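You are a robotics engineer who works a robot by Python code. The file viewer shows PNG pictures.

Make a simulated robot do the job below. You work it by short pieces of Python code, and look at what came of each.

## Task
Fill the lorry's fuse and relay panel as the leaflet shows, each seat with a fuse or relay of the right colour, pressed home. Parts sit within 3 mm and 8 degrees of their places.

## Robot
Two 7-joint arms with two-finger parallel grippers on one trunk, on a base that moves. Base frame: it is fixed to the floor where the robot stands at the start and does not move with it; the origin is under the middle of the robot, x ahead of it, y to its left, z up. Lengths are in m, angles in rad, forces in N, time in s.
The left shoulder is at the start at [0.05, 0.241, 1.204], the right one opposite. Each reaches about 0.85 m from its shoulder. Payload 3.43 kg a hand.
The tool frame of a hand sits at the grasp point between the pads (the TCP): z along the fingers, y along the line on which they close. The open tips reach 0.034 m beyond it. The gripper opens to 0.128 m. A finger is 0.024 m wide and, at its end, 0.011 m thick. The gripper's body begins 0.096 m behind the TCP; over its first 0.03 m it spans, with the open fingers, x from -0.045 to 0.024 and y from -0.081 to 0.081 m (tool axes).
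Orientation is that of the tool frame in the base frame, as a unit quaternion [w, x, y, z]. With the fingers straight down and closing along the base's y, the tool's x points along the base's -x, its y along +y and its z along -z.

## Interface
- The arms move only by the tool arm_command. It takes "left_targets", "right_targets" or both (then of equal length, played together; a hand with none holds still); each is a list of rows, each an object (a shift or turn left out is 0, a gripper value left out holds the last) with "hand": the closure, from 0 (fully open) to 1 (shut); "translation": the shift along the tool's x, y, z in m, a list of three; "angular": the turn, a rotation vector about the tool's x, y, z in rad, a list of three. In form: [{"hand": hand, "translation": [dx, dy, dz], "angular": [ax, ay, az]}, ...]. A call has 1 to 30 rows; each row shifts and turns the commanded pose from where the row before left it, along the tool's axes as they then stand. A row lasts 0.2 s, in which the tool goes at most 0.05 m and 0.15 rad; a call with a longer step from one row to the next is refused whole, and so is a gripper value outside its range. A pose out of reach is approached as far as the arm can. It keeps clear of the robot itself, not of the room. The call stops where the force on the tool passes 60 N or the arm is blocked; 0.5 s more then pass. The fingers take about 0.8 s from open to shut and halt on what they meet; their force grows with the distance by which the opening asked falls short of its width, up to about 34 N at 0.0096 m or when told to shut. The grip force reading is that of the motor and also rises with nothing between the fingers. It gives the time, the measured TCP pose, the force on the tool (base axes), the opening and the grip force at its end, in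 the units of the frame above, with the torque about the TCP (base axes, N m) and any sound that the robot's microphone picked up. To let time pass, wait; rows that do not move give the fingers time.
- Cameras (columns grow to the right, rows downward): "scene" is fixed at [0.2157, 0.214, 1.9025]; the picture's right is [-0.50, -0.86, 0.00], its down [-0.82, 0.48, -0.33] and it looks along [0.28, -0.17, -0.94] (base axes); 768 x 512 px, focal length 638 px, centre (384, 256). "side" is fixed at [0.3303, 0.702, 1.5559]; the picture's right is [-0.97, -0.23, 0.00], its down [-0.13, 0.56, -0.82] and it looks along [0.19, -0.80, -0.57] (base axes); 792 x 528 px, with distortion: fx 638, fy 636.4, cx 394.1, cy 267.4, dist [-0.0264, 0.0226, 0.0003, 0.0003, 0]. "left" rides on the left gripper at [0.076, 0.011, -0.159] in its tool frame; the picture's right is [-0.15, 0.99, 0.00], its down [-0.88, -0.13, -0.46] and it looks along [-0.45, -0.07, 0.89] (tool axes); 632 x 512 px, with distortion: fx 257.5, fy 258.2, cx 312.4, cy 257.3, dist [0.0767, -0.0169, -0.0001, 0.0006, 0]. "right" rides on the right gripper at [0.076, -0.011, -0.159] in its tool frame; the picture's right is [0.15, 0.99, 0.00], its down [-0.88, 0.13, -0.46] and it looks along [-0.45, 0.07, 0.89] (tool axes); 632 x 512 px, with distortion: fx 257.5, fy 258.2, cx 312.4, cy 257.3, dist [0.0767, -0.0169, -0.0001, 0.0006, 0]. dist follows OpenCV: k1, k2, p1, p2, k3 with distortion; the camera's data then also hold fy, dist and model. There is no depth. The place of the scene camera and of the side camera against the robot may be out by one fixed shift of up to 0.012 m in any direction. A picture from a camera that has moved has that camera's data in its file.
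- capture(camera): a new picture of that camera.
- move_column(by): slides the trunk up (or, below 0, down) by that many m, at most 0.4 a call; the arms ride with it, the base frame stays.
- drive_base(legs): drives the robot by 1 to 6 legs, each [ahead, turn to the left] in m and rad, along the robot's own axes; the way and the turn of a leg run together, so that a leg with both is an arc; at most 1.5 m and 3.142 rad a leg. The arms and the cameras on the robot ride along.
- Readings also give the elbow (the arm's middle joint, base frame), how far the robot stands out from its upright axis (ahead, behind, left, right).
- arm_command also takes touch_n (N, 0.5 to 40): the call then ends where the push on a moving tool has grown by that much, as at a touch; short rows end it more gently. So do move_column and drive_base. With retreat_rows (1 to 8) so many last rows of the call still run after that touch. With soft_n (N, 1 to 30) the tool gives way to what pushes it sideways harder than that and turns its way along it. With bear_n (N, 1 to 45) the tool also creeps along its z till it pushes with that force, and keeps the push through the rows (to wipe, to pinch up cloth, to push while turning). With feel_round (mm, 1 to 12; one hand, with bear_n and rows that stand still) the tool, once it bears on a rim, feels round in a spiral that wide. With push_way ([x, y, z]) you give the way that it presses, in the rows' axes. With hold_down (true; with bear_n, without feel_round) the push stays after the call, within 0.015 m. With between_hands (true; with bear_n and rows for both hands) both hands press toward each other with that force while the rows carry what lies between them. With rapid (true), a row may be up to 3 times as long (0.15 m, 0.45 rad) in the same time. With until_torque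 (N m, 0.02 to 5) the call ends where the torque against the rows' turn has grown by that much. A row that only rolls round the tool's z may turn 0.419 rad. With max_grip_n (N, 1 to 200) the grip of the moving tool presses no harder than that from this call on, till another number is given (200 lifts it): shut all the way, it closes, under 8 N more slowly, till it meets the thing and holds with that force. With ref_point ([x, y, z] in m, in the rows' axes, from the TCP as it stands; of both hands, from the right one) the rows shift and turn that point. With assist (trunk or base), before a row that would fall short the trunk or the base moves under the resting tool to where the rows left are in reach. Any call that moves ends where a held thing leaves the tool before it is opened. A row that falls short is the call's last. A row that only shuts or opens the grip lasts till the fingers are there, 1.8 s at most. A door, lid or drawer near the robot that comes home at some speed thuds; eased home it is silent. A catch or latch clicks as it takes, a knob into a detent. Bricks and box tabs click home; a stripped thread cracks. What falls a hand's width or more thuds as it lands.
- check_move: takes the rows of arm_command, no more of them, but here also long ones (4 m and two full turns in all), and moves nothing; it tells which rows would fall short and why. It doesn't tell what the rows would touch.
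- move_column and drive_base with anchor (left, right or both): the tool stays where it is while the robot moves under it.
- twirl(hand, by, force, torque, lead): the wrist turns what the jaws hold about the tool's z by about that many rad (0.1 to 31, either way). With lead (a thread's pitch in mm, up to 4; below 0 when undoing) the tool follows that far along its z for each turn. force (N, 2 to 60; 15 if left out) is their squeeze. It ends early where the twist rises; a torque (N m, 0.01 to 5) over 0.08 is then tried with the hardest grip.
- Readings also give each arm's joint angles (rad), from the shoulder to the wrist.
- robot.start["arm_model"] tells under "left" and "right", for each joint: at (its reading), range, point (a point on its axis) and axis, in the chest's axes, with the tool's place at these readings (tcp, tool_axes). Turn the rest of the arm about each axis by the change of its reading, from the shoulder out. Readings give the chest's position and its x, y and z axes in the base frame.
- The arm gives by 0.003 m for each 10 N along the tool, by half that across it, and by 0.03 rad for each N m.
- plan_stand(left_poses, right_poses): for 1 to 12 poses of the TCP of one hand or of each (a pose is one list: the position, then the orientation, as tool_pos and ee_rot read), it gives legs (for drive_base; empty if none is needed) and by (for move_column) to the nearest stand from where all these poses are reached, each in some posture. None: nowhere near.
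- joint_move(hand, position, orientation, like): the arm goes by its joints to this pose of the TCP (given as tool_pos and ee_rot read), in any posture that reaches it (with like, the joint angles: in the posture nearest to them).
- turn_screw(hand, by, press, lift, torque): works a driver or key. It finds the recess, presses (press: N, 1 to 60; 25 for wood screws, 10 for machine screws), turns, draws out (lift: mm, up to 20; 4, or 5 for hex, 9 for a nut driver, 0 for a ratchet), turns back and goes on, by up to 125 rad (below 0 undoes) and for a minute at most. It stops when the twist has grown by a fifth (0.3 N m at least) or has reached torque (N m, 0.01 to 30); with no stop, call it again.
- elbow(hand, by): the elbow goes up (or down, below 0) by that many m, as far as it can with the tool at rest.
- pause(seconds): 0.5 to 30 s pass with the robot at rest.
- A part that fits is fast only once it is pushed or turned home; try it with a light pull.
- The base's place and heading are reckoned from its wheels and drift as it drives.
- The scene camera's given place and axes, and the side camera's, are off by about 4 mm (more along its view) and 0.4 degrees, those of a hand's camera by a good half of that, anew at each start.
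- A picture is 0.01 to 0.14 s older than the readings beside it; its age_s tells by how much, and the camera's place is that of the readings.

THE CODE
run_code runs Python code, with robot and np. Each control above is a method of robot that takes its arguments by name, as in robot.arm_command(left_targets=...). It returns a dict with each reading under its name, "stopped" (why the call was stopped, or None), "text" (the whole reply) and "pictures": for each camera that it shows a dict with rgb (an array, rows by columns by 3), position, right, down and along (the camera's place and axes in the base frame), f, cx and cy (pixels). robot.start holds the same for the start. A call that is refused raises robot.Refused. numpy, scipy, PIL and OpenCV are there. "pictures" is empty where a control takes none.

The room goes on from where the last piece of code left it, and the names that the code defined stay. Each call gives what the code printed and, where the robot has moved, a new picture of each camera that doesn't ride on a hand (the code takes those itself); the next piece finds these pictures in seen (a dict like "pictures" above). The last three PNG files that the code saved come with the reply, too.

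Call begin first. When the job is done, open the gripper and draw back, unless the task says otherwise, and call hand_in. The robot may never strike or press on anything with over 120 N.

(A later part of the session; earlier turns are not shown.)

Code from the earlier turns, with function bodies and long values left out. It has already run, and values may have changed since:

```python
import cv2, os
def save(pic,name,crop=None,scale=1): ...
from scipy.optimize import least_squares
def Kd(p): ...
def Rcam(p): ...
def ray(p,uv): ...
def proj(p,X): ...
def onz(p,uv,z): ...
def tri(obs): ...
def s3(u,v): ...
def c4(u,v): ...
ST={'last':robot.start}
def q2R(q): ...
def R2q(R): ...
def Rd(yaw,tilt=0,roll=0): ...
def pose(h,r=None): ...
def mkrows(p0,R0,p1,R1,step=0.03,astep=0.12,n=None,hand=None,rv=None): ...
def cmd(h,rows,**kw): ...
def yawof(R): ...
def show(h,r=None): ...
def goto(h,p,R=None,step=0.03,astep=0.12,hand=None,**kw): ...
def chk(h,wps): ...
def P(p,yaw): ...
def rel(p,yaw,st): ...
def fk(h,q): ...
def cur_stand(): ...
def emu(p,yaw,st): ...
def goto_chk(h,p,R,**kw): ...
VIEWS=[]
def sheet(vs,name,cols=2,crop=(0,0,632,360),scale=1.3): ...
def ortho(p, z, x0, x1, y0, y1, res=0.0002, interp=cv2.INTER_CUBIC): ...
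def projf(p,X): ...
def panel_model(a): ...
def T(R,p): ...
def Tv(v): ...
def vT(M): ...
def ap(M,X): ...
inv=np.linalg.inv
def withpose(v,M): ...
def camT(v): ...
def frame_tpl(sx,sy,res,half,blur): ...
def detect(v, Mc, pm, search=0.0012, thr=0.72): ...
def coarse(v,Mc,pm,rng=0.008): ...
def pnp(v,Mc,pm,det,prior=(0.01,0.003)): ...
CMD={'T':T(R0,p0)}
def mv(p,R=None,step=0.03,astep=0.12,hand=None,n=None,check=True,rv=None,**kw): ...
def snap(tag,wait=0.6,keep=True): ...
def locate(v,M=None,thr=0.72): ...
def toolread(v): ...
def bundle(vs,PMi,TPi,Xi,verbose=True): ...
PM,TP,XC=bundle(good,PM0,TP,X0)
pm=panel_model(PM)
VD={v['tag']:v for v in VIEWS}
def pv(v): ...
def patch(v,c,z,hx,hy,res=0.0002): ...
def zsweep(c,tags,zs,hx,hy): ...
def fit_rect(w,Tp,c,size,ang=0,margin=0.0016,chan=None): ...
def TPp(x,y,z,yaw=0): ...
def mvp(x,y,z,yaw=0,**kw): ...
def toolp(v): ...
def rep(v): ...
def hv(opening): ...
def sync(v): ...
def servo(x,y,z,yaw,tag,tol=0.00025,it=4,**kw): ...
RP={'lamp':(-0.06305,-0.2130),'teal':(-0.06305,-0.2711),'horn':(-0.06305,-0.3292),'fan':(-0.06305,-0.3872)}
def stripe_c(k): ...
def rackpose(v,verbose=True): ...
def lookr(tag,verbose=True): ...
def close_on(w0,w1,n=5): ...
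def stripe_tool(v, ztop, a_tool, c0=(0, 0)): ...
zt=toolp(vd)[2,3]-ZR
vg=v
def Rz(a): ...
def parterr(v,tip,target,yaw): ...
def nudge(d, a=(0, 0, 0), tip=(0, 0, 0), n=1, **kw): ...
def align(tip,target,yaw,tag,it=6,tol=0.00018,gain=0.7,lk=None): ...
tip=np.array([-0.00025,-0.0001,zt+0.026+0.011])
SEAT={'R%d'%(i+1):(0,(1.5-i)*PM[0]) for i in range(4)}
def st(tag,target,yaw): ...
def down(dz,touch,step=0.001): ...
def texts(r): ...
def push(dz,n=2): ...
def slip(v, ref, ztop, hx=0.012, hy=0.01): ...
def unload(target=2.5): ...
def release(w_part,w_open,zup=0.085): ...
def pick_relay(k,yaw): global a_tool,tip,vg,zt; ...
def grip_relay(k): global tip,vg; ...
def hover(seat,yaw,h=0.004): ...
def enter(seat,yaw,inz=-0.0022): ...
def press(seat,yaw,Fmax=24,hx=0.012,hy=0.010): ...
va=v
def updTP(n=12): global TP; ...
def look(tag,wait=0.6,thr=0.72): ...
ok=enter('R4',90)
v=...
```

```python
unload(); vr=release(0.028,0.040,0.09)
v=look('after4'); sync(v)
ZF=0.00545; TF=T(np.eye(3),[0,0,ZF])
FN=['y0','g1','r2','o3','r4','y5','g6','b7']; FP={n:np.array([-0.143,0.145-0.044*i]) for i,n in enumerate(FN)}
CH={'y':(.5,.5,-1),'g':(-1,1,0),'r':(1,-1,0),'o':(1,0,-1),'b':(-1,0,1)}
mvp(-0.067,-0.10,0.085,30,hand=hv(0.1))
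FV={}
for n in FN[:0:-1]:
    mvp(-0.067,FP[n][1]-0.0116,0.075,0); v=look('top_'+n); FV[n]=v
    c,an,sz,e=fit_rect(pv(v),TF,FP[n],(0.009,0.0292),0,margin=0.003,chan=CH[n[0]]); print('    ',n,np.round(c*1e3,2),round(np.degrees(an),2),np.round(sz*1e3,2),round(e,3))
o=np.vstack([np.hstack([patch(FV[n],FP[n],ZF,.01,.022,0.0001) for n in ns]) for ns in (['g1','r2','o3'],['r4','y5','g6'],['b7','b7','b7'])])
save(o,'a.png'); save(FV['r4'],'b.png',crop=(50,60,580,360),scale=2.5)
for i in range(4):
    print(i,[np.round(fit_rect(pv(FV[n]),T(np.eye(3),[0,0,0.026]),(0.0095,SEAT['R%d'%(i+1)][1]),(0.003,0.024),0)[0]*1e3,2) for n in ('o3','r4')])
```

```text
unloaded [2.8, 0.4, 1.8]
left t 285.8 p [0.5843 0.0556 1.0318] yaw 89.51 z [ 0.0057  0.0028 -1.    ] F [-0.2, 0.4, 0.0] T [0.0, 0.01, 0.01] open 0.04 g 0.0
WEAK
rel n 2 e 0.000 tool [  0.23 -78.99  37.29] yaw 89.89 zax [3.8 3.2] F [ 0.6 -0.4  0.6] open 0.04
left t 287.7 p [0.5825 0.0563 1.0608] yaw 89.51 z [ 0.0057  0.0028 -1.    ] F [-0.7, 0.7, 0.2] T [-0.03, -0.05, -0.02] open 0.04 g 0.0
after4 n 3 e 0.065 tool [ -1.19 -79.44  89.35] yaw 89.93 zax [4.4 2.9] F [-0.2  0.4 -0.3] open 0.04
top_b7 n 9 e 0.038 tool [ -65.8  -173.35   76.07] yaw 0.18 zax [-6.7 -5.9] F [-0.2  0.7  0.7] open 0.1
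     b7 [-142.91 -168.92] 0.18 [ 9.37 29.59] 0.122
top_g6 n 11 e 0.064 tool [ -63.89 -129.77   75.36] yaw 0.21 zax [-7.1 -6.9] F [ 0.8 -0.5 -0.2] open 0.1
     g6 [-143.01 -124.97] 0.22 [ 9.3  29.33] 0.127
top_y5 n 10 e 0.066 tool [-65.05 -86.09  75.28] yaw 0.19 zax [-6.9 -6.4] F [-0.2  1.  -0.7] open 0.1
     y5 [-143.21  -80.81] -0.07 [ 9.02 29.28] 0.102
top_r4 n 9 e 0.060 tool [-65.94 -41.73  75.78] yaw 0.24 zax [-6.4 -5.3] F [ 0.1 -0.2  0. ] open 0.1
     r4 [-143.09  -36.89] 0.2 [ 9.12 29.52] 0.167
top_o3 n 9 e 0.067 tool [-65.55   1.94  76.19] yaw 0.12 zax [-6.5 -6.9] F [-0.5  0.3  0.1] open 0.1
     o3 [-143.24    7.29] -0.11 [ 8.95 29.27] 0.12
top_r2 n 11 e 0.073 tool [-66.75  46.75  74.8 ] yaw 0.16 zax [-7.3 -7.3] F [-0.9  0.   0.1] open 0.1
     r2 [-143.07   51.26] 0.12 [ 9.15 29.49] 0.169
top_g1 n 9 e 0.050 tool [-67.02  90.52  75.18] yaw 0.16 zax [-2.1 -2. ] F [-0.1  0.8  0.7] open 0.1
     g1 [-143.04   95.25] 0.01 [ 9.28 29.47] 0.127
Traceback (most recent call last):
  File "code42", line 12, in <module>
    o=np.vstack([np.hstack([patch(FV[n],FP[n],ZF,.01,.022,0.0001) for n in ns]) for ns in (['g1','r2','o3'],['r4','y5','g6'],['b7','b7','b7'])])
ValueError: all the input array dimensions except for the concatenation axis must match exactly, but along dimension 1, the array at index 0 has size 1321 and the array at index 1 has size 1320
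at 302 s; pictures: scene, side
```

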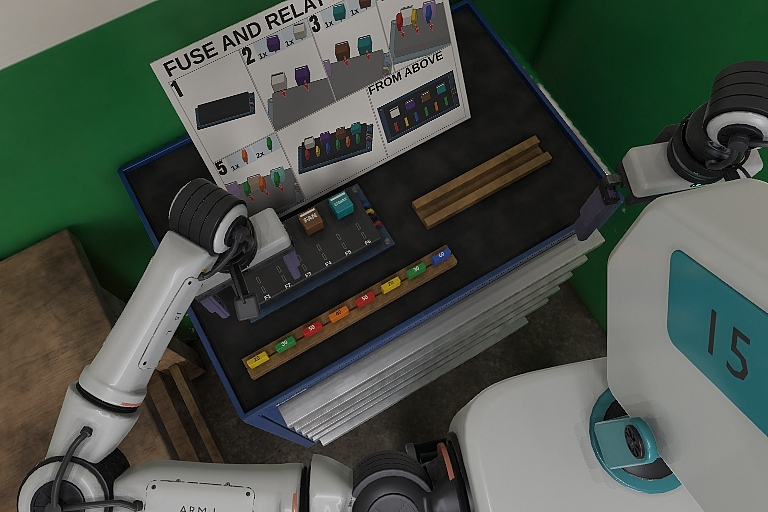

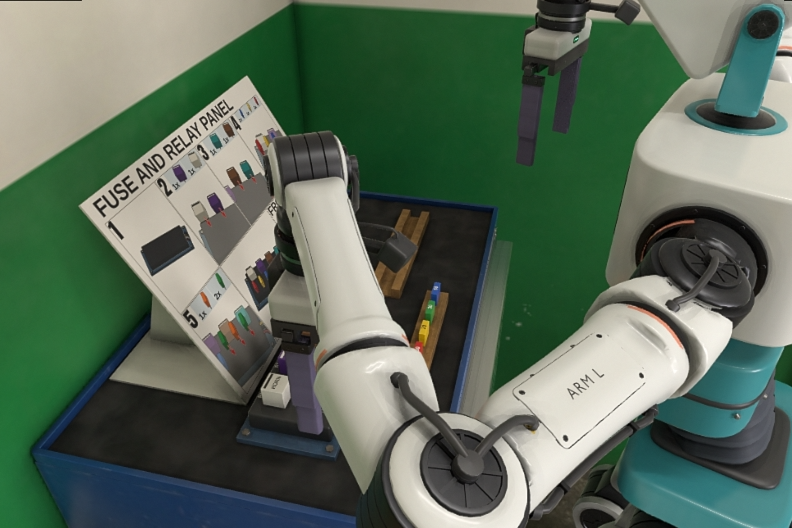

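```python
FP={n:np.array([-0.14305,0.09525-0.04403*(i-1)]) for i,n in enumerate(FN)}
LRES=0.0002
def gpatch(w,Tp,hx,hy):
    nx,ny=int(round(hx/LRES)),int(round(hy/LRES)); X,Y=np.meshgrid(np.arange(-nx,nx+1)*LRES,np.arange(-ny,ny+1)*LRES,indexing='ij')
    uv=projf(w,ap(Tp,np.stack([X,Y,0*X],-1))).astype(np.float32)
    ok=uv.min()>1 and uv[...,0].max()<630 and uv[...,1].max()<350
    return cv2.remap(w['rgb'].astype(np.float32),uv[...,0],uv[...,1],cv2.INTER_CUBIC),ok
def gray(a,ch): return np.ascontiguousarray((a@np.array(ch,np.float32)).astype(np.float32))
LM={}
def add_lm(name,c,hx,hy,vs,ch=(.3,.5,.2)):
    Tp=T(np.eye(3),c); ps=[]
    for v in vs:
        a,ok=gpatch(pv(v),Tp,hx,hy); a=gray(a,ch)
        if ok: ps.append((a-a.mean())/a.std())
    LM[name]={'T':Tp,'hx':hx,'hy':hy,'ch':ch,'tpl':np.median(ps,0).astype(np.float32)}
def match(w,Tp,L,search):
    ns=int(round(search/LRES)); a,ok=gpatch(w,Tp,L['hx']+ns*LRES,L['hy']+ns*LRES)
    if not ok: return None,0
    cc=cv2.matchTemplate(gray(a,L['ch']),L['tpl'],cv2.TM_CCOEFF_NORMED); i,j=np.unravel_index(cc.argmax(),cc.shape)
    if i in(0,cc.shape[0]-1) or j in(0,cc.shape[1]-1): return None,0
    di=.5*(cc[i-1,j]-cc[i+1,j])/(cc[i-1,j]-2*cc[i,j]+cc[i+1,j]); dj=.5*(cc[i,j-1]-cc[i,j+1])/(cc[i,j-1]-2*cc[i,j]+cc[i,j+1])
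    return np.array([(i+di-(cc.shape[0]-1)/2)*LRES,(j+dj-(cc.shape[1]-1)/2)*LRES,0]),float(cc.max())
for i in range(6):
    add_lm('lab%d'%(i+1),[-0.0668,SEAT['F%d'%(i+1)][1],0],0.0032,0.006,[VD[t] for t in ('p0','p1','p2','q13','q12')])
for n in FN[1:]:
    add_lm(n,[*FP[n],ZF],0.0034,0.0065,[FV[n]],ch={'r':(0,.6,.4),'g':(.6,0,.4),'b':(.6,.4,0),'y':(.5,.5,0),'o':(.8,.2,0)}[n[0]])
RELAYS_IN=[1,2,3,4]
def look(tag,wait=0.6,thr=0.72,v=None,verbose=False):
    v=v or snap(tag,wait); Mt=inv(TP)@toolread(v); M=Mt@XC
    for s_ in (0.0028,0.001,0.0008):
        d=detect(v,M,pm,min(s_,0.002),thr); w=withpose(v,M); P3=[pm[j] for j in d]; UV=[d[j] for j in d]; nm=list(d); sg=[0.07]*len(d)
        for k,L in LM.items():
            o,s=match(w,L['T'],L,s_)
            if s>0.86: P3.append(L['T'][:3,3]); UV.append(projf(w,ap(L['T'],o))); nm.append(k); sg.append(0.12)
        if len(P3)<2: break
        P3=np.array(P3);UV=np.array(UV);sg=np.array(sg)[:,None]
        f=lambda x:np.r_[((projf(withpose(v,Mt@Tv(x)@XC),P3)-UV)/sg).ravel(),x[:3]/0.0015,x[3:5]/0.0015,x[5]/0.0007]
        s=least_squares(f,np.zeros(6),x_scale=1e-3,loss='soft_l1'); M=Mt@Tv(s.x)@XC; res=s.fun[:-6].reshape(-1,2)*sg; v['e']=np.sqrt(np.mean(res**2))
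    v['det']=d; v['Mc']=M; v['nlm']=len(P3)
    if len(P3)<3: v['weak']=True; print('WEAK')
    elif verbose: print({k:np.round(r_,2).tolist() for k,r_ in zip(nm,res) if isinstance(k,str)})
    print('[%d]'%len(P3),end=' '); rep(v); return v
for n in ('g1','r4','b7'): look('',v=FV[n],verbose=True)
for i in range(4):
    print(i,[np.round(fit_rect(pv(FV[n]),T(np.eye(3),[0,0,0.026]),(0.0095,SEAT['R%d'%(i+1)][1]),(0.003,0.024),0)[0]*1e3,2) for n in ('r2','o3','r4','y5')])
save(FV['r4'],'b.png',crop=(50,60,580,360),scale=2.5)
save(np.clip(np.vstack([np.hstack([LM['lab%d'%i]['tpl'] for i in range(1,7)])[::-1,::-1]])*50+100,0,255).astype(np.uint8),'a.png',scale=3)
```

```text
{'lab1': [-0.01, 0.03], 'lab2': [-0.07, 0.02], 'lab3': [-0.04, -0.08], 'lab4': [-0.0, -0.0], 'lab5': [-0.02, 0.02], 'lab6': [0.01, 0.12], 'g1': [-0.04, -0.12], 'r2': [0.06, 0.13], 'o3': [0.16, 0.04], 'r4': [-0.08, 0.03], 'y5': [0.07, 0.01], 'g6': [-0.1, -0.09]}
[21] top_g1 n 9 e 0.063 tool [-66.91  90.58  75.01] yaw 0.14 zax [-2.6 -3. ] F [-0.1  0.8  0.7] open 0.1
{'lab1': [0.03, 0.1], 'lab2': [0.06, 0.01], 'lab3': [0.08, 0.04], 'lab4': [-0.04, -0.08], 'lab5': [0.1, 0.02], 'lab6': [0.04, 0.02], 'g1': [0.03, -0.15], 'r2': [0.08, 0.15], 'o3': [0.05, -0.02], 'r4': [-0.13, 0.09], 'y5': [0.11, 0.02], 'g6': [-0.1, -0.1], 'b7': [0.04, -0.04]}
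[22] top_r4 n 9 e 0.074 tool [-65.88 -41.61  75.91] yaw 0.20 zax [-7.8 -6.3] F [ 0.1 -0.2  0. ] open 0.1
{'lab2': [0.08, -0.0], 'lab3': [0.08, 0.02], 'lab4': [0.13, -0.01], 'lab5': [0.22, 0.04], 'lab6': [0.14, 0.05], 'o3': [0.07, 0.06], 'r4': [-0.19, 0.08], 'y5': [0.06, -0.01], 'g6': [-0.09, -0.05], 'b7': [-0.03, -0.01]}
[19] top_b7 n 9 e 0.073 tool [ -65.74 -173.33   76.08] yaw 0.18 zax [-7.4 -5.9] F [-0.2  0.7  0.7] open 0.1
0 [array([ 9.4 , 77.98]), array([ 8.39, 89.46]), array([ 8.59, 82.79]), array([ 9.43, 77.89])]
1 [array([ 9.41, 26.09]), array([ 9.45, 25.84]), array([ 9.42, 25.84]), array([ 6.92, 31.05])]
2 [array([  9.44, -25.93]), array([  9.38, -26.11]), array([  9.38, -26.  ]), array([  9.41, -26.01])]
3 [array([ 10.73, -79.34]), array([  9.25, -78.18]), array([  9.36, -77.94]), array([  9.34, -77.93])]
at 302 s; pictures: b.png, a.png
```

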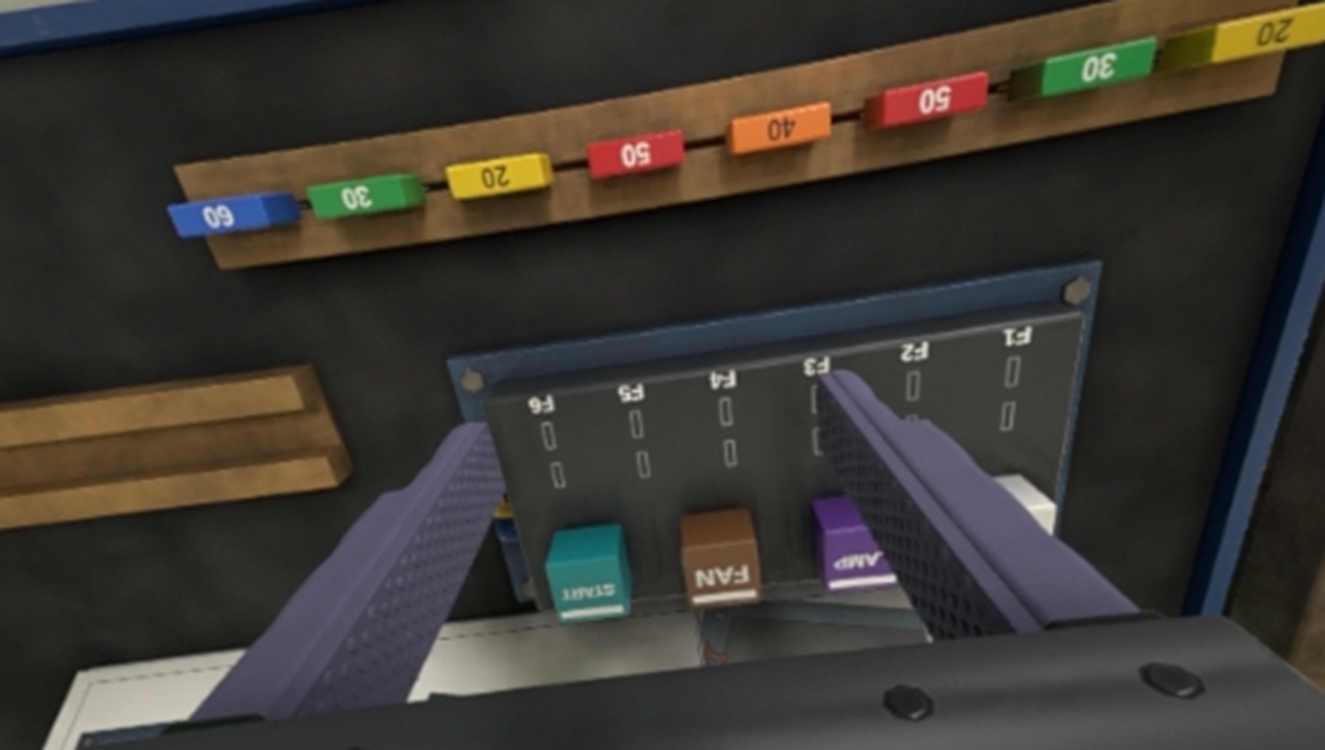

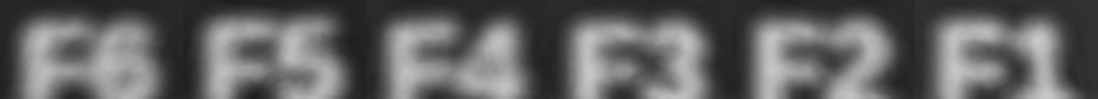

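```python
for i in range(6):
    add_lm('lab%d'%(i+1),[-0.0678,SEAT['F%d'%(i+1)][1],0],0.0036,0.006,[VD[t] for t in ('p0','p1','p2','q13','q12')])
FT={n:dict(LM[n]) for n in FN[1:]}
def fuse_tool(v,n,ztop):
    Tf=T(Rd(90).T,[0,0,ztop]); o,s=match(withpose(v,XC),Tf,FT[n],0.003)
    if o is None: print('   in hand: no match'); return None
    c=ap(Tf,o); print('   in hand',n,np.round(c*1e3,2),'score %.2f'%s); return c
def pick_fuse(n):
    global zt
    v=look(n+'_a'); sync(v)
    mvp(*FP[n],0.052,90,step=0.015)
    v=align(np.array([0,0,.034]),[*FP[n],0.018],90,n+'_h',it=4,tol=0.0005,gain=0.6)
    r=down(toolp(v)[2,3]-0.0215,4,step=0.005)
    if r['stopped']: raise Exception('touched')
    v=look(n+'_d'); d,a=parterr(v,np.array([0,0,.025]),[*FP[n],0],90)
    zt=toolp(v)[2,3]-ZF; print('   err',d*1e3,'zt',zt); fuse_tool(v,n,zt); return v
sync(look('s'))
mvp(-0.10,-0.03,0.085,45,hand=hv(0.024)); mvp(*FP['r4'],0.08,90)
v=pick_fuse('r4'); print(ST['last']['left_joint angles'],ST['last']['left_elbow'])
save(v,'a.png',crop=(130,60,450,360),scale=3.5)
```

```text
[21] s n 9 e 0.064 tool [-66.91  90.51  74.99] yaw 0.13 zax [-2.7 -3. ] F [-0.1 -0.1 -0.4] open 0.1
[19] r4_a n 9 e 0.071 tool [-143.71  -37.33   80.19] yaw 90.00 zax [ 1.5 -1.7] F [-0.5  0.8 -0.3] open 0.024
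[18] r4_h0 n 9 e 0.079 tool [-143.42  -35.59   52.63] yaw 90.00 zax [-5.   3.5] F [-0.2 -0.2 -0.3] open 0.024
     err [-0.54  1.36  0.63] [ 3.5  5.  -0.1]
[18] r4_h1 n 9 e 0.099 tool [-143.21  -37.36   51.78] yaw 89.99 zax [-5.7  3. ] F [ 0.7 -0.2  0.4] open 0.024
     err [-0.35 -0.42 -0.22] [ 3.   5.7 -0.2]
[18] r4_h2 n 9 e 0.093 tool [-143.41  -37.22   51.84] yaw 89.99 zax [ 1.4 -1.2] F [ 0.8 -0.5  0.2] open 0.024
     err [-0.31 -0.42 -0.16] [-1.2 -1.4 -0.3]
[18] r4_h3 n 9 e 0.091 tool [-142.91  -36.39   52.78] yaw 90.00 zax [ 2.5 -0.7] F [-0.6 -0.3  0. ] open 0.024
     err [0.22 0.43 0.78] [-0.7 -2.5  0. ]
   TEXT ["left joints allow a turn about the tool's z of: [2.967, -2.967]"]
[15] r4_d n 8 e 0.076 tool [-142.23  -36.74   20.16] yaw 89.99 zax [ 1.3 -1.2] F [-0.4  0.7 -0.9] open 0.024
   err [ 0.8529  0.065  -4.8426] zt 0.014707353419876373
   in hand r4 [-0.11  0.88 14.71] score 0.95
[1.89, 1.066, -1.738, 2.323, -1.386, 1.548, 0.019] [0.4288, 0.4007, 1.2539]
at 313 s; pictures: scene, side, a.png
```

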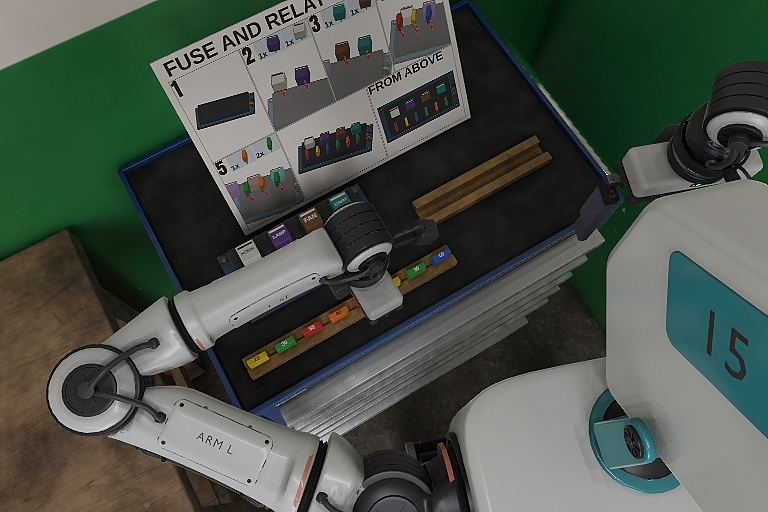

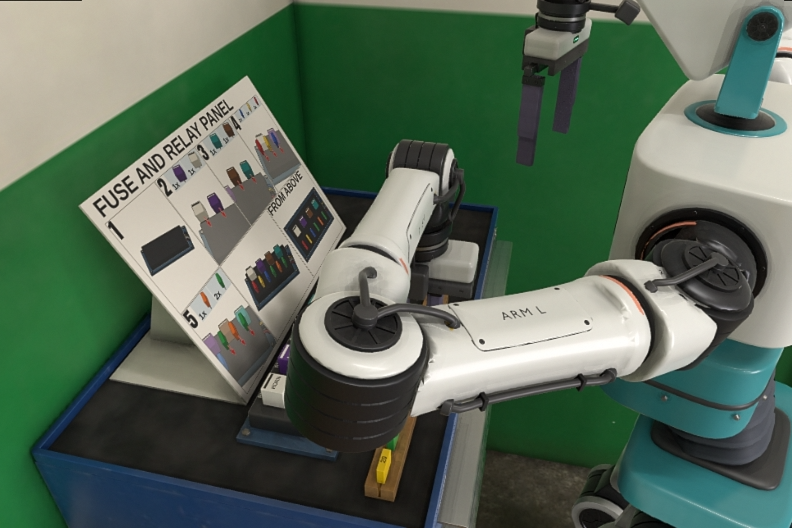

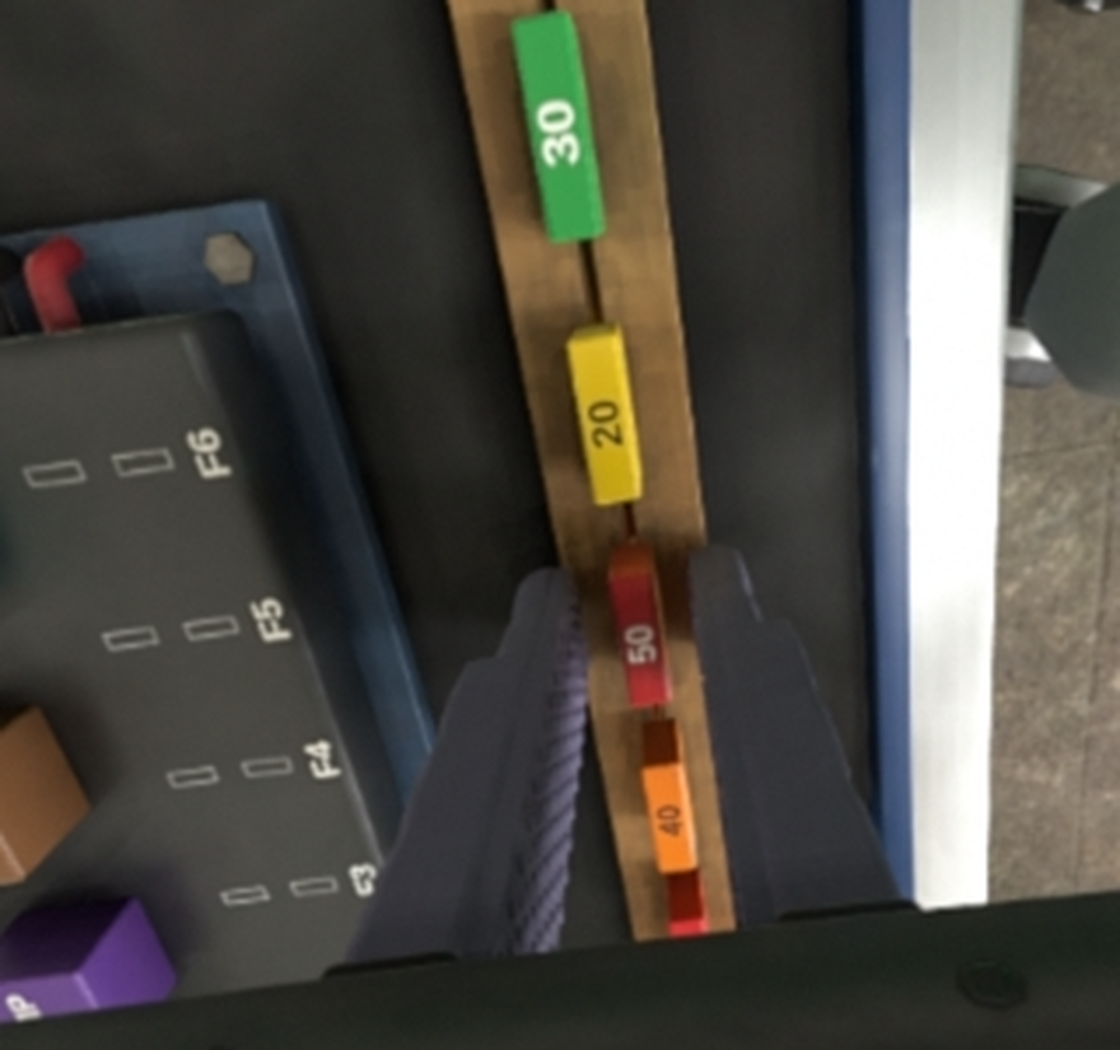

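```python
def grip_fuse(n):
    global vg,tip,zt
    for i in range(3):
        v=VIEWS[-1]; d,a=parterr(v,np.array([0,0,.025]),[*FP[n],0],90); z=toolp(v)[2,3]
        if abs(d[0])<0.0005 and z>0.0198: break
        nudge([-0.7*d[0],0,max(0,0.021-z)]); v=look(n+'_c')
    zt=toolp(v)[2,3]-ZF; c0=fuse_tool(v,n,zt)
    close_on(0.019,0.004); LM.pop(n,None)
    vg=look(n+'_g'); c=fuse_tool(vg,n,zt); sync(vg)
    C=CMD['T']; mv(C[:3,3]+0.025*TP[:3,2],step=0.004,touch_n=12); show('left')
    C=CMD['T']; mv(C[:3,3]+0.045*TP[:3,2])
    v=look(n+'_u'); c2=fuse_tool(v,n,zt); print('slip',slip(v,vg,zt,0.012,0.003)); sync(v)
    cx=c2[0] if c2 is not None else c0[0]
    tip=np.array([cx,-0.0001,zt+0.022+0.0127]); print('tip',tip); return v
v=grip_fuse('r4')
sheet([vg,v],'a.png',crop=(250,170,380,320),scale=5)
```

```text
[16] r4_c n 8 e 0.093 tool [-143.6   -37.13   20.2 ] yaw 89.99 zax [ 1.6 -1.3] F [ 1.2 -0.8  0.2] open 0.024
[16] r4_c n 8 e 0.095 tool [-143.04  -36.24   21.18] yaw 90.03 zax [ 2.1 -1.1] F [-0.2 -0.5 -0.4] open 0.024
   in hand r4 [ 0.47  0.18 15.73] score 0.97
left t 322.7 p [0.4425 0.0998 1.0151] yaw 89.43 z [ 0.0028 -0.     -1.    ] F [-0.3, 0.7, 0.8] T [-0.02, -0.04, 0.01] open 0.0081 g 12.9
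[14] r4_g n 8 e 0.080 tool [-143.06  -36.24   21.16] yaw 90.02 zax [ 2.5 -1.4] F [ 0.   0.1 -0.1] open 0.0081
   in hand r4 [ 0.53 -0.22 15.73] score 0.59
left t 325.1 p [0.4415 0.0996 1.0405] yaw 89.43 z [ 0.0028 -0.     -1.    ] F [0.4, 0.0, 0.6] T [0.02, 0.0, -0.03] open 0.0081 g 12.9
[19] r4_u n 11 e 0.064 tool [-141.81  -34.92   91.04] yaw 90.00 zax [ 0.8 -0.5] F [0.7 0.2 0.5] open 0.0081
   in hand r4 [ 0.58 -0.33 15.73] score 0.50
slip (array([0., 0.]), 0.86)
tip [ 0.0006 -0.0001  0.0504]
at 327 s; pictures: scene, side, a.png
```

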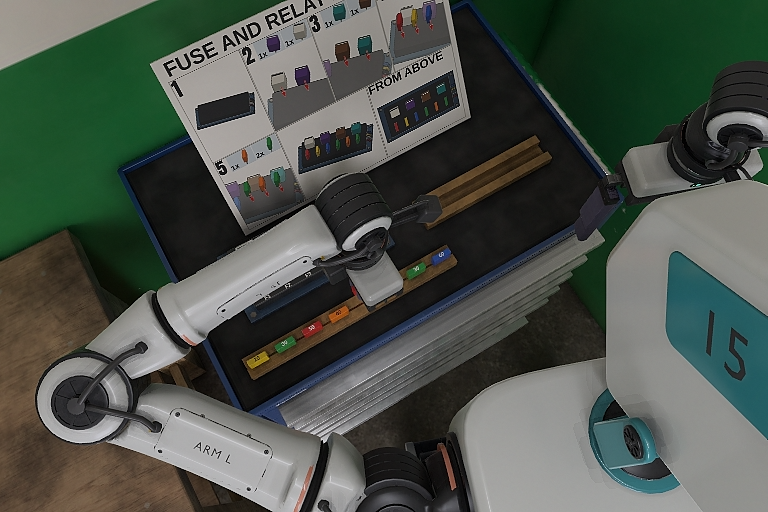

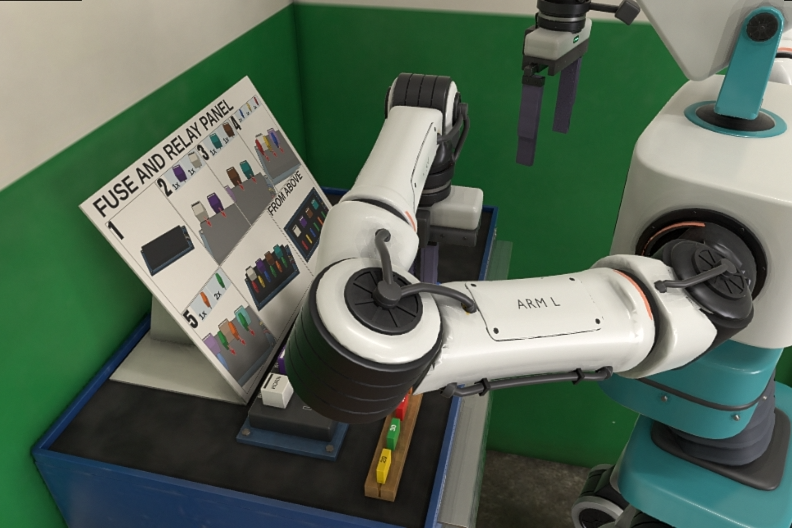

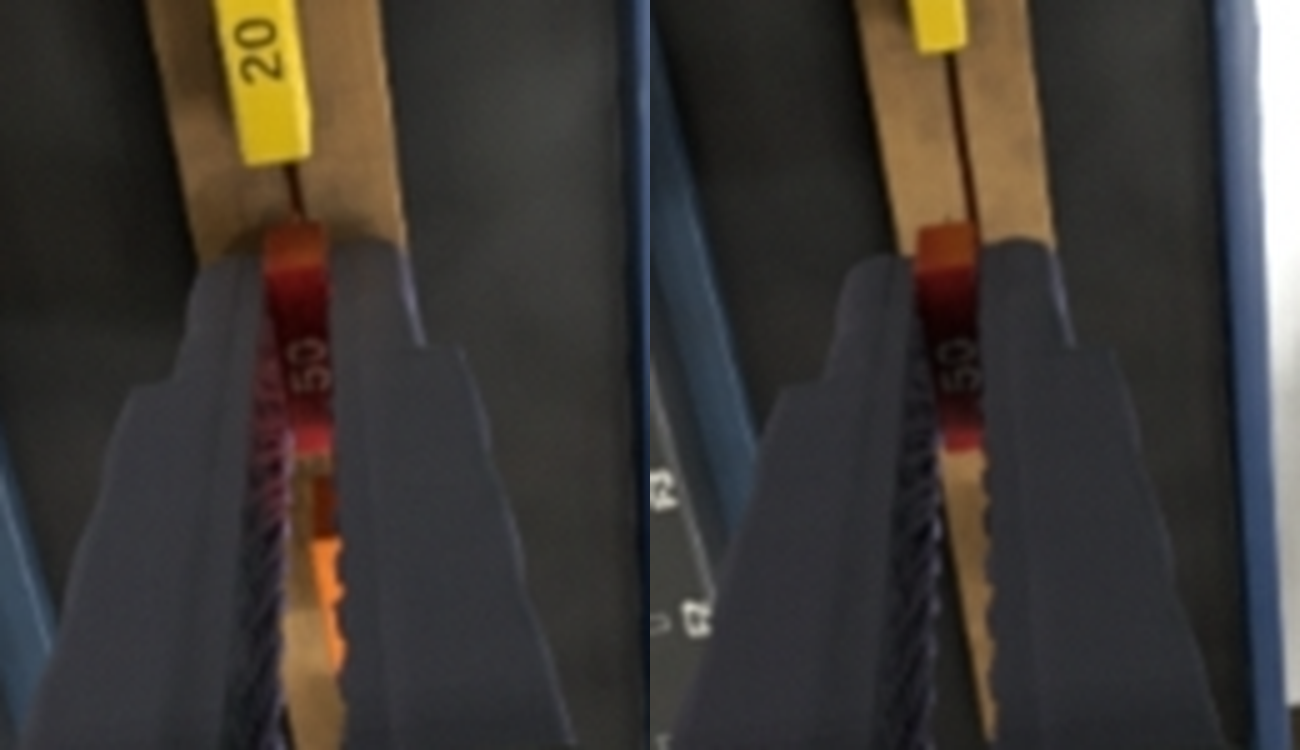

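```python
tip[0]=0.0005
mvp(-0.09,0.03,0.093,45); mvp(*SEAT['F1'],0.09,0)
v=hover('F1',0); print(slip(v,vg,zt,0.012,0.003)); print(ST['last']['left_joint angles'])
vh=v
ok=enter('F1',0); print(ok)
sheet([vh,VIEWS[-1]],'a.png',crop=(170,120,410,340),scale=3.2)
```

```text
[22] F1_a n 11 e 0.072 tool [-46.23  83.35  90.84] yaw -0.06 zax [ 2.5 -1.1] F [ 0.2 -0.5  0.3] open 0.0081
[20] F1_b n 10 e 0.076 tool [-47.83  86.16  62.54] yaw -0.03 zax [ 2.8 -1.2] F [-1.5 -0.1 -0.7] open 0.0081
     err [-1.2   0.97  8.11] [-1.2 -2.8 -0.5]
[20] F1_c0 n 10 e 0.062 tool [-47.31  85.53  54.87] yaw -0.04 zax [ 2.7 -1.4] F [ 0.9  0.3 -0.9] open 0.0081
     err [-0.68  0.32  0.44] [-1.4 -2.7 -0.7]
[20] F1_c1 n 10 e 0.069 tool [-46.43  85.03  54.88] yaw -0.04 zax [ 2.6 -1.2] F [-0.3  0.8  0.4] open 0.0081
     err [ 0.2  -0.17  0.45] [-1.2 -2.6 -0.6]
(array([0., 0.]), 0.61)
[1.833, 1.36, -1.585, 2.019, -1.417, 1.763, -2.121]
[20] F1_p0 n 10 e 0.070 tool [-46.44  85.    54.9 ] yaw -0.04 zax [ 2.7 -1.2] F [0.  0.5 0. ] open 0.0081
     tip [ 0.19 -0.19  4.47] [-1.2 -2.7 -0.8] T [0.02, 0.0, -0.01]
STOPPED stopped in row 10 (left hand): the force on the tool changed by as much as was asked; the commanded pose now lies on the row's line, as far along as the tool got
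   TEXT ["left joints allow a turn about the tool's z of: [0.873, -5.061]"]
[20] F1_p1 n 10 e 0.063 tool [-46.85  84.97  46.84] yaw -0.02 zax [4.7 2.9] F [1.7 2.2 0.5] open 0.0081
     tip [-0.11 -0.02 -3.59] [ 2.9 -4.7 -0.4] T [0.1, -0.06, 0.05]
True
at 339 s; pictures: scene, side, a.png
```

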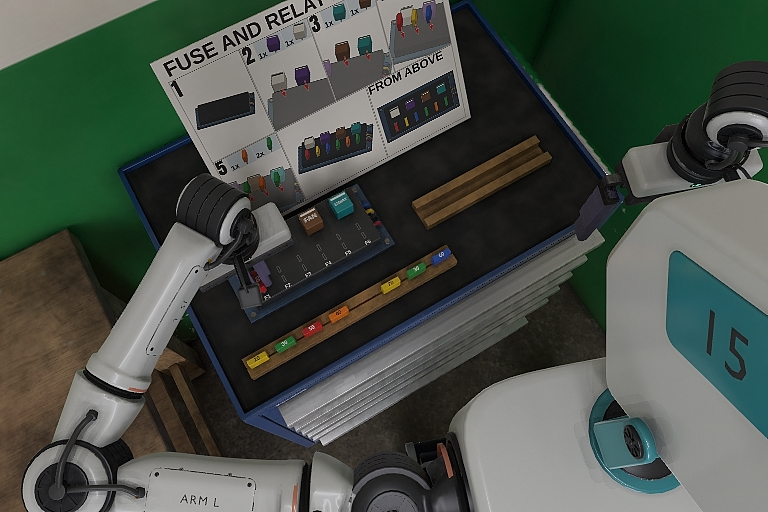

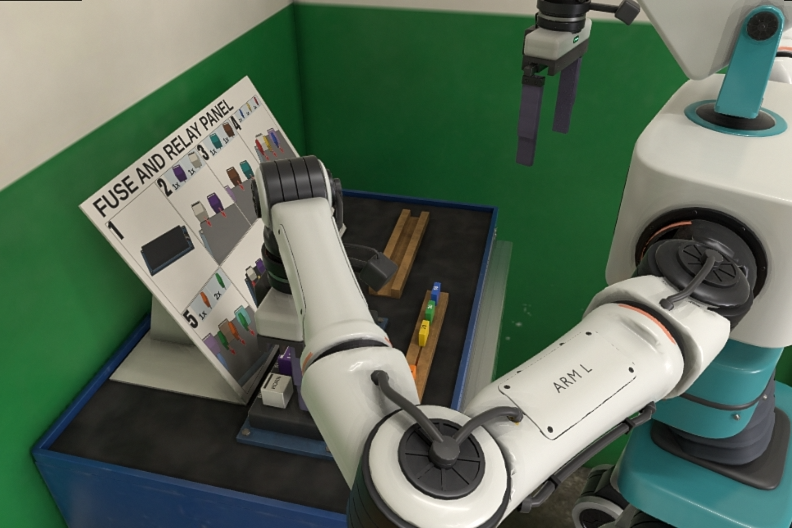

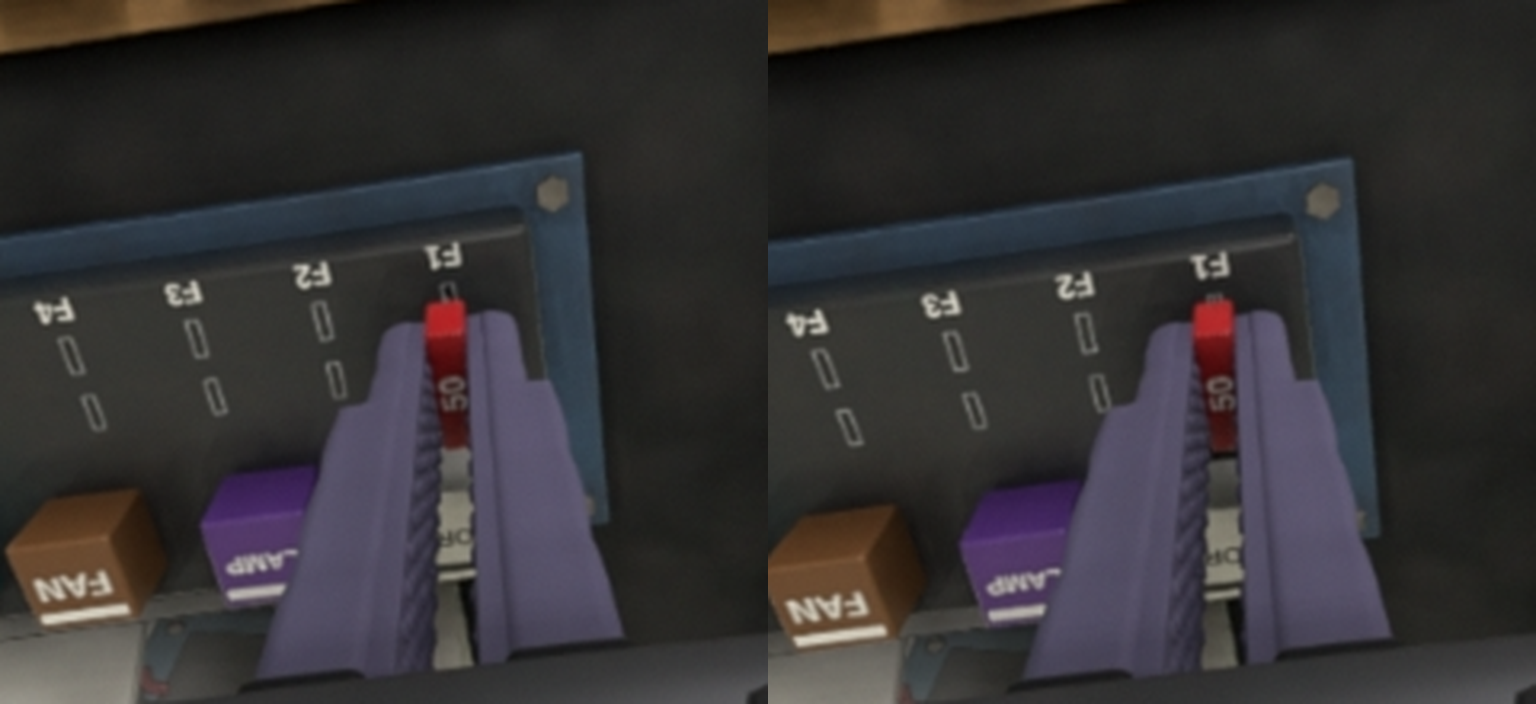

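```python
cmd('left',[{'hand':1.0}]*4); show('left')
vg=look('ref')
v,d=press('F1',0,Fmax=20,hx=0.012,hy=0.003)
sheet([vg,v],'a.png',crop=(170,120,410,340),scale=3.2)
```

```text
left t 339.6 p [0.538  0.2201 1.0409] yaw -0.46 z [ 0.004  0.004 -1.   ] F [1.5, 2.1, 1.1] T [0.13, 0.0, -0.02] open 0.0081 g 12.8
[20] ref n 10 e 0.065 tool [-46.85  84.95  46.85] yaw -0.03 zax [4.7 3. ] F [0.6 1.8 1.2] open 0.0081
[20] F1_f0 n 10 e 0.065 tool [-46.71  84.93  45.94] yaw -0.02 zax [6.8 2.7] F [1.2 2.4 4.5] open 0.0081
     tip [ 0.13 -0.07 -4.49] [ 2.7 -6.8 -0.3] T [0.15, -0.06, -0.04]
[20] F1_f1 n 10 e 0.067 tool [-46.69  84.9   43.38] yaw -0.01 zax [6.9 3.7] F [0.9 2.6 4.5] open 0.0081
     tip [ 0.15 -0.04 -7.05] [ 3.7 -6.9 -0.2] T [0.14, -0.04, 0.02]
[20] F1_f2 n 10 e 0.073 tool [-46.74  84.87  42.33] yaw -0.00 zax [8.  3.3] F [0.6 4.1 7.5] open 0.0081
     tip [ 0.16 -0.1  -8.1 ] [ 3.3 -8.  -0. ] T [0.13, -0.05, 0.0]
[20] F1_f3 n 10 e 0.071 tool [-46.68  84.99  41.6 ] yaw -0.02 zax [7.4 1.2] F [-0.3  2.6 10.8] open 0.0081
     tip [ 0.19 -0.09 -8.83] [ 1.2 -7.4 -0.3] T [0.11, 0.06, 0.0]
[20] F1_f4 n 10 e 0.064 tool [-46.69  84.84  38.97] yaw -0.01 zax [8.3 2.9] F [0.6 3.9 9.4] open 0.0082
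     tip [  0.22  -0.15 -11.46] [ 2.9 -8.3 -0.2] T [0.14, -0.02, 0.01]
   TEXT ['heard: snap']
[19] F1_f5 n 10 e 0.067 tool [-46.63  84.98  36.74] yaw -0.02 zax [7.1 1.2] F [-0.2  3.  13.6] open 0.0081
     tip [  0.23  -0.1  -13.69] [ 1.2 -7.1 -0.3] T [0.12, 0.01, 0.01]
[19] F1_f6 n 10 e 0.067 tool [-46.58  84.99  36.1 ] yaw -0.02 zax [9.5 1.3] F [ 0.9  4.2 15.1] open 0.0079
     tip [  0.39  -0.08 -14.33] [ 1.3 -9.5 -0.3] T [0.14, -0.02, 0.03]
     slip (array([-0.4,  0. ]), 0.84)
[19] F1_f7 n 10 e 0.078 tool [-46.51  84.9   34.1 ] yaw 0.09 zax [6.8 2.4] F [-0.3  4.7 15.6] open 0.0082
     tip [  0.33  -0.11 -16.33] [ 2.4 -6.8  1.5] T [0.19, 0.0, 0.0]
     slip (array([-1.3, -0.1]), 0.84)
at 350 s; pictures: scene, side, a.png
```

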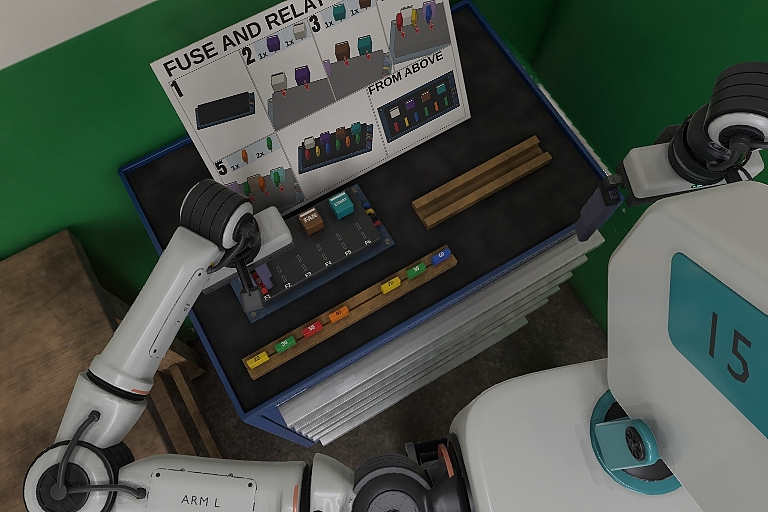

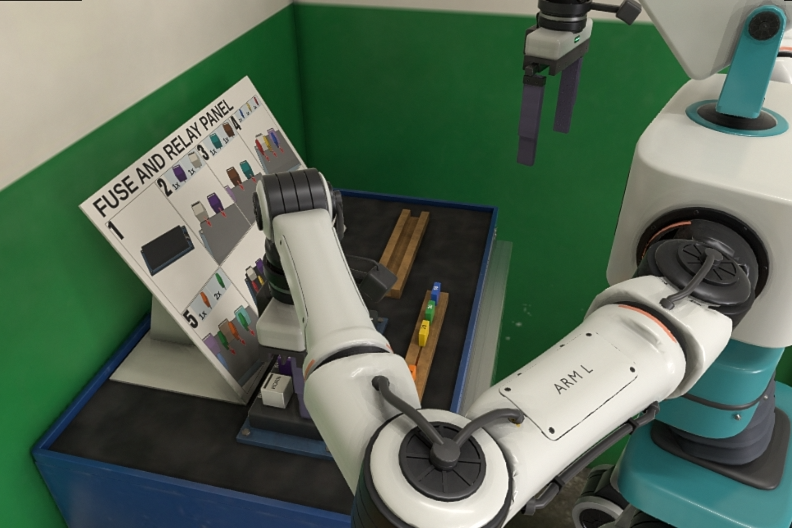

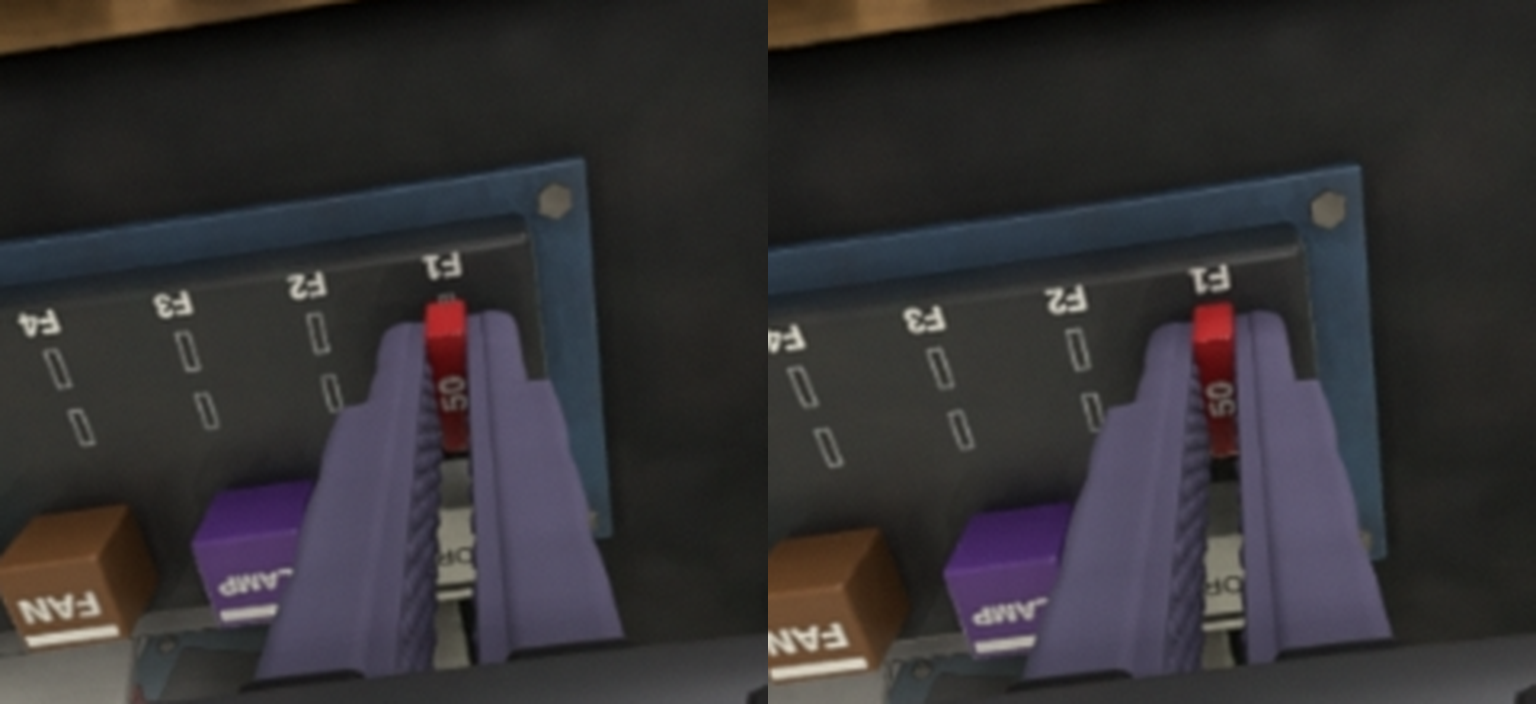

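```python
def release_f(zup=0.088):
    cmd('left',[{'hand':hv(0.012)},{'hand':hv(0.018)}]+[{}]*4); show('left')
    v=look('rel'); sync(v); M=toolp(v)
    C=CMD['T']; mv(C[:3,3]+0.028*TP[:3,2],step=0.007); show('left')
    C=CMD['T']; mv(C[:3,3]+(zup-M[2,3]-0.028)*TP[:3,2]); return v
def seated(v,n,seat,z=0.0216):
    Tf=T(Rz(-90),[*SEAT[seat],z]); o,s=match(pv(v),Tf,FT[n],0.003)
    if o is None: return None
    return np.round((ap(Tf,o)-Tf[:3,3])*1e3,2),round(s,2)
unload(); vr=release_f()
cmd('left',[{'hand':hv(0.024)}]*3)
v=look('afterF1'); sync(v); va=v
print(seated(vr,'r4','F1'),seated(v,'r4','F1'))
mvp(-0.10,-0.03,0.088,45); vb=look('mid'); print(seated(vb,'r4','F1'))
mvp(*FP['y5'],0.08,90)
v=pick_fuse('y5'); print(seated(VIEWS[-3],'r4','F1'))
sheet([va,vb,v],'a.png',crop=(150,100,450,360),scale=2.4)
```

```text
unloaded [0.2, 0.6, 2.7]
left t 356.1 p [0.5382 0.2208 1.0269] yaw -0.46 z [ 0.002  0.004 -1.   ] F [0.1, 0.2, 2.5] T [0.03, 0.02, -0.01] open 0.0181 g 0.6
[18] rel n 9 e 0.077 tool [-46.44  85.    34.  ] yaw 0.01 zax [ 2.1 -0.5] F [0.2 0.8 2.8] open 0.0181
left t 358.2 p [0.5384 0.2208 1.0555] yaw -0.34 z [ 0.002  0.004 -1.   ] F [0.2, 0.5, 0.7] T [-0.01, 0.0, -0.04] open 0.018 g 0.1
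[20] afterF1 n 9 e 0.080 tool [-46.29  83.84  87.  ] yaw 0.02 zax [ 2.  -1.3] F [ 0.  -0.6 -0.2] open 0.0239
(array([0.06, 0.12, 0.  ]), 0.98) (array([0.14, 0.06, 0.  ]), 0.97)
[15] mid n 6 e 0.074 tool [-98.89 -28.99  87.86] yaw 44.82 zax [-4.   4.6] F [ 0.6 -0.1  0.2] open 0.0239
(array([ 0.74, -2.09,  0.  ]), 0.35)
[13] y5_a n 7 e 0.076 tool [-142.5   -80.1    79.14] yaw 90.01 zax [-6.9  4.4] F [-0.2  0.5  0.4] open 0.0239
[13] y5_h0 n 7 e 0.066 tool [-144.27  -80.49   53.77] yaw 89.99 zax [ 0.9 -0.6] F [ 0.1 -1.5 -0.6] open 0.0239
     err [-1.18  0.36  1.77] [-0.6 -0.9 -0.1]
[12] y5_h1 n 7 e 0.067 tool [-143.66  -80.68   52.42] yaw 90.01 zax [ 0.  -0.8] F [ 0.5  0.3 -0.4] open 0.0239
     err [-0.61  0.16  0.42] [-0.8 -0.   0.1]
[11] y5_h2 n 6 e 0.066 tool [-142.92  -81.15   51.27] yaw 90.02 zax [ 1.8 -1.3] F [ 0.1  0.1 -0.1] open 0.0239
     err [ 0.19 -0.33 -0.73] [-1.3 -1.8  0.3]
   TEXT ["left joints allow a turn about the tool's z of: [3.142, -2.967]"]
[10] y5_d n 6 e 0.070 tool [-142.06  -80.98   21.14] yaw 89.99 zax [ 2.4 -0.9] F [ 0.6  0.6 -0.9] open 0.0239
   err [ 1.0459 -0.1277 -3.8636] zt 0.015686325330175093
   in hand y5 [ 0.18  1.09 15.69] score 0.74
None
at 371 s; pictures: scene, side, a.png
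```

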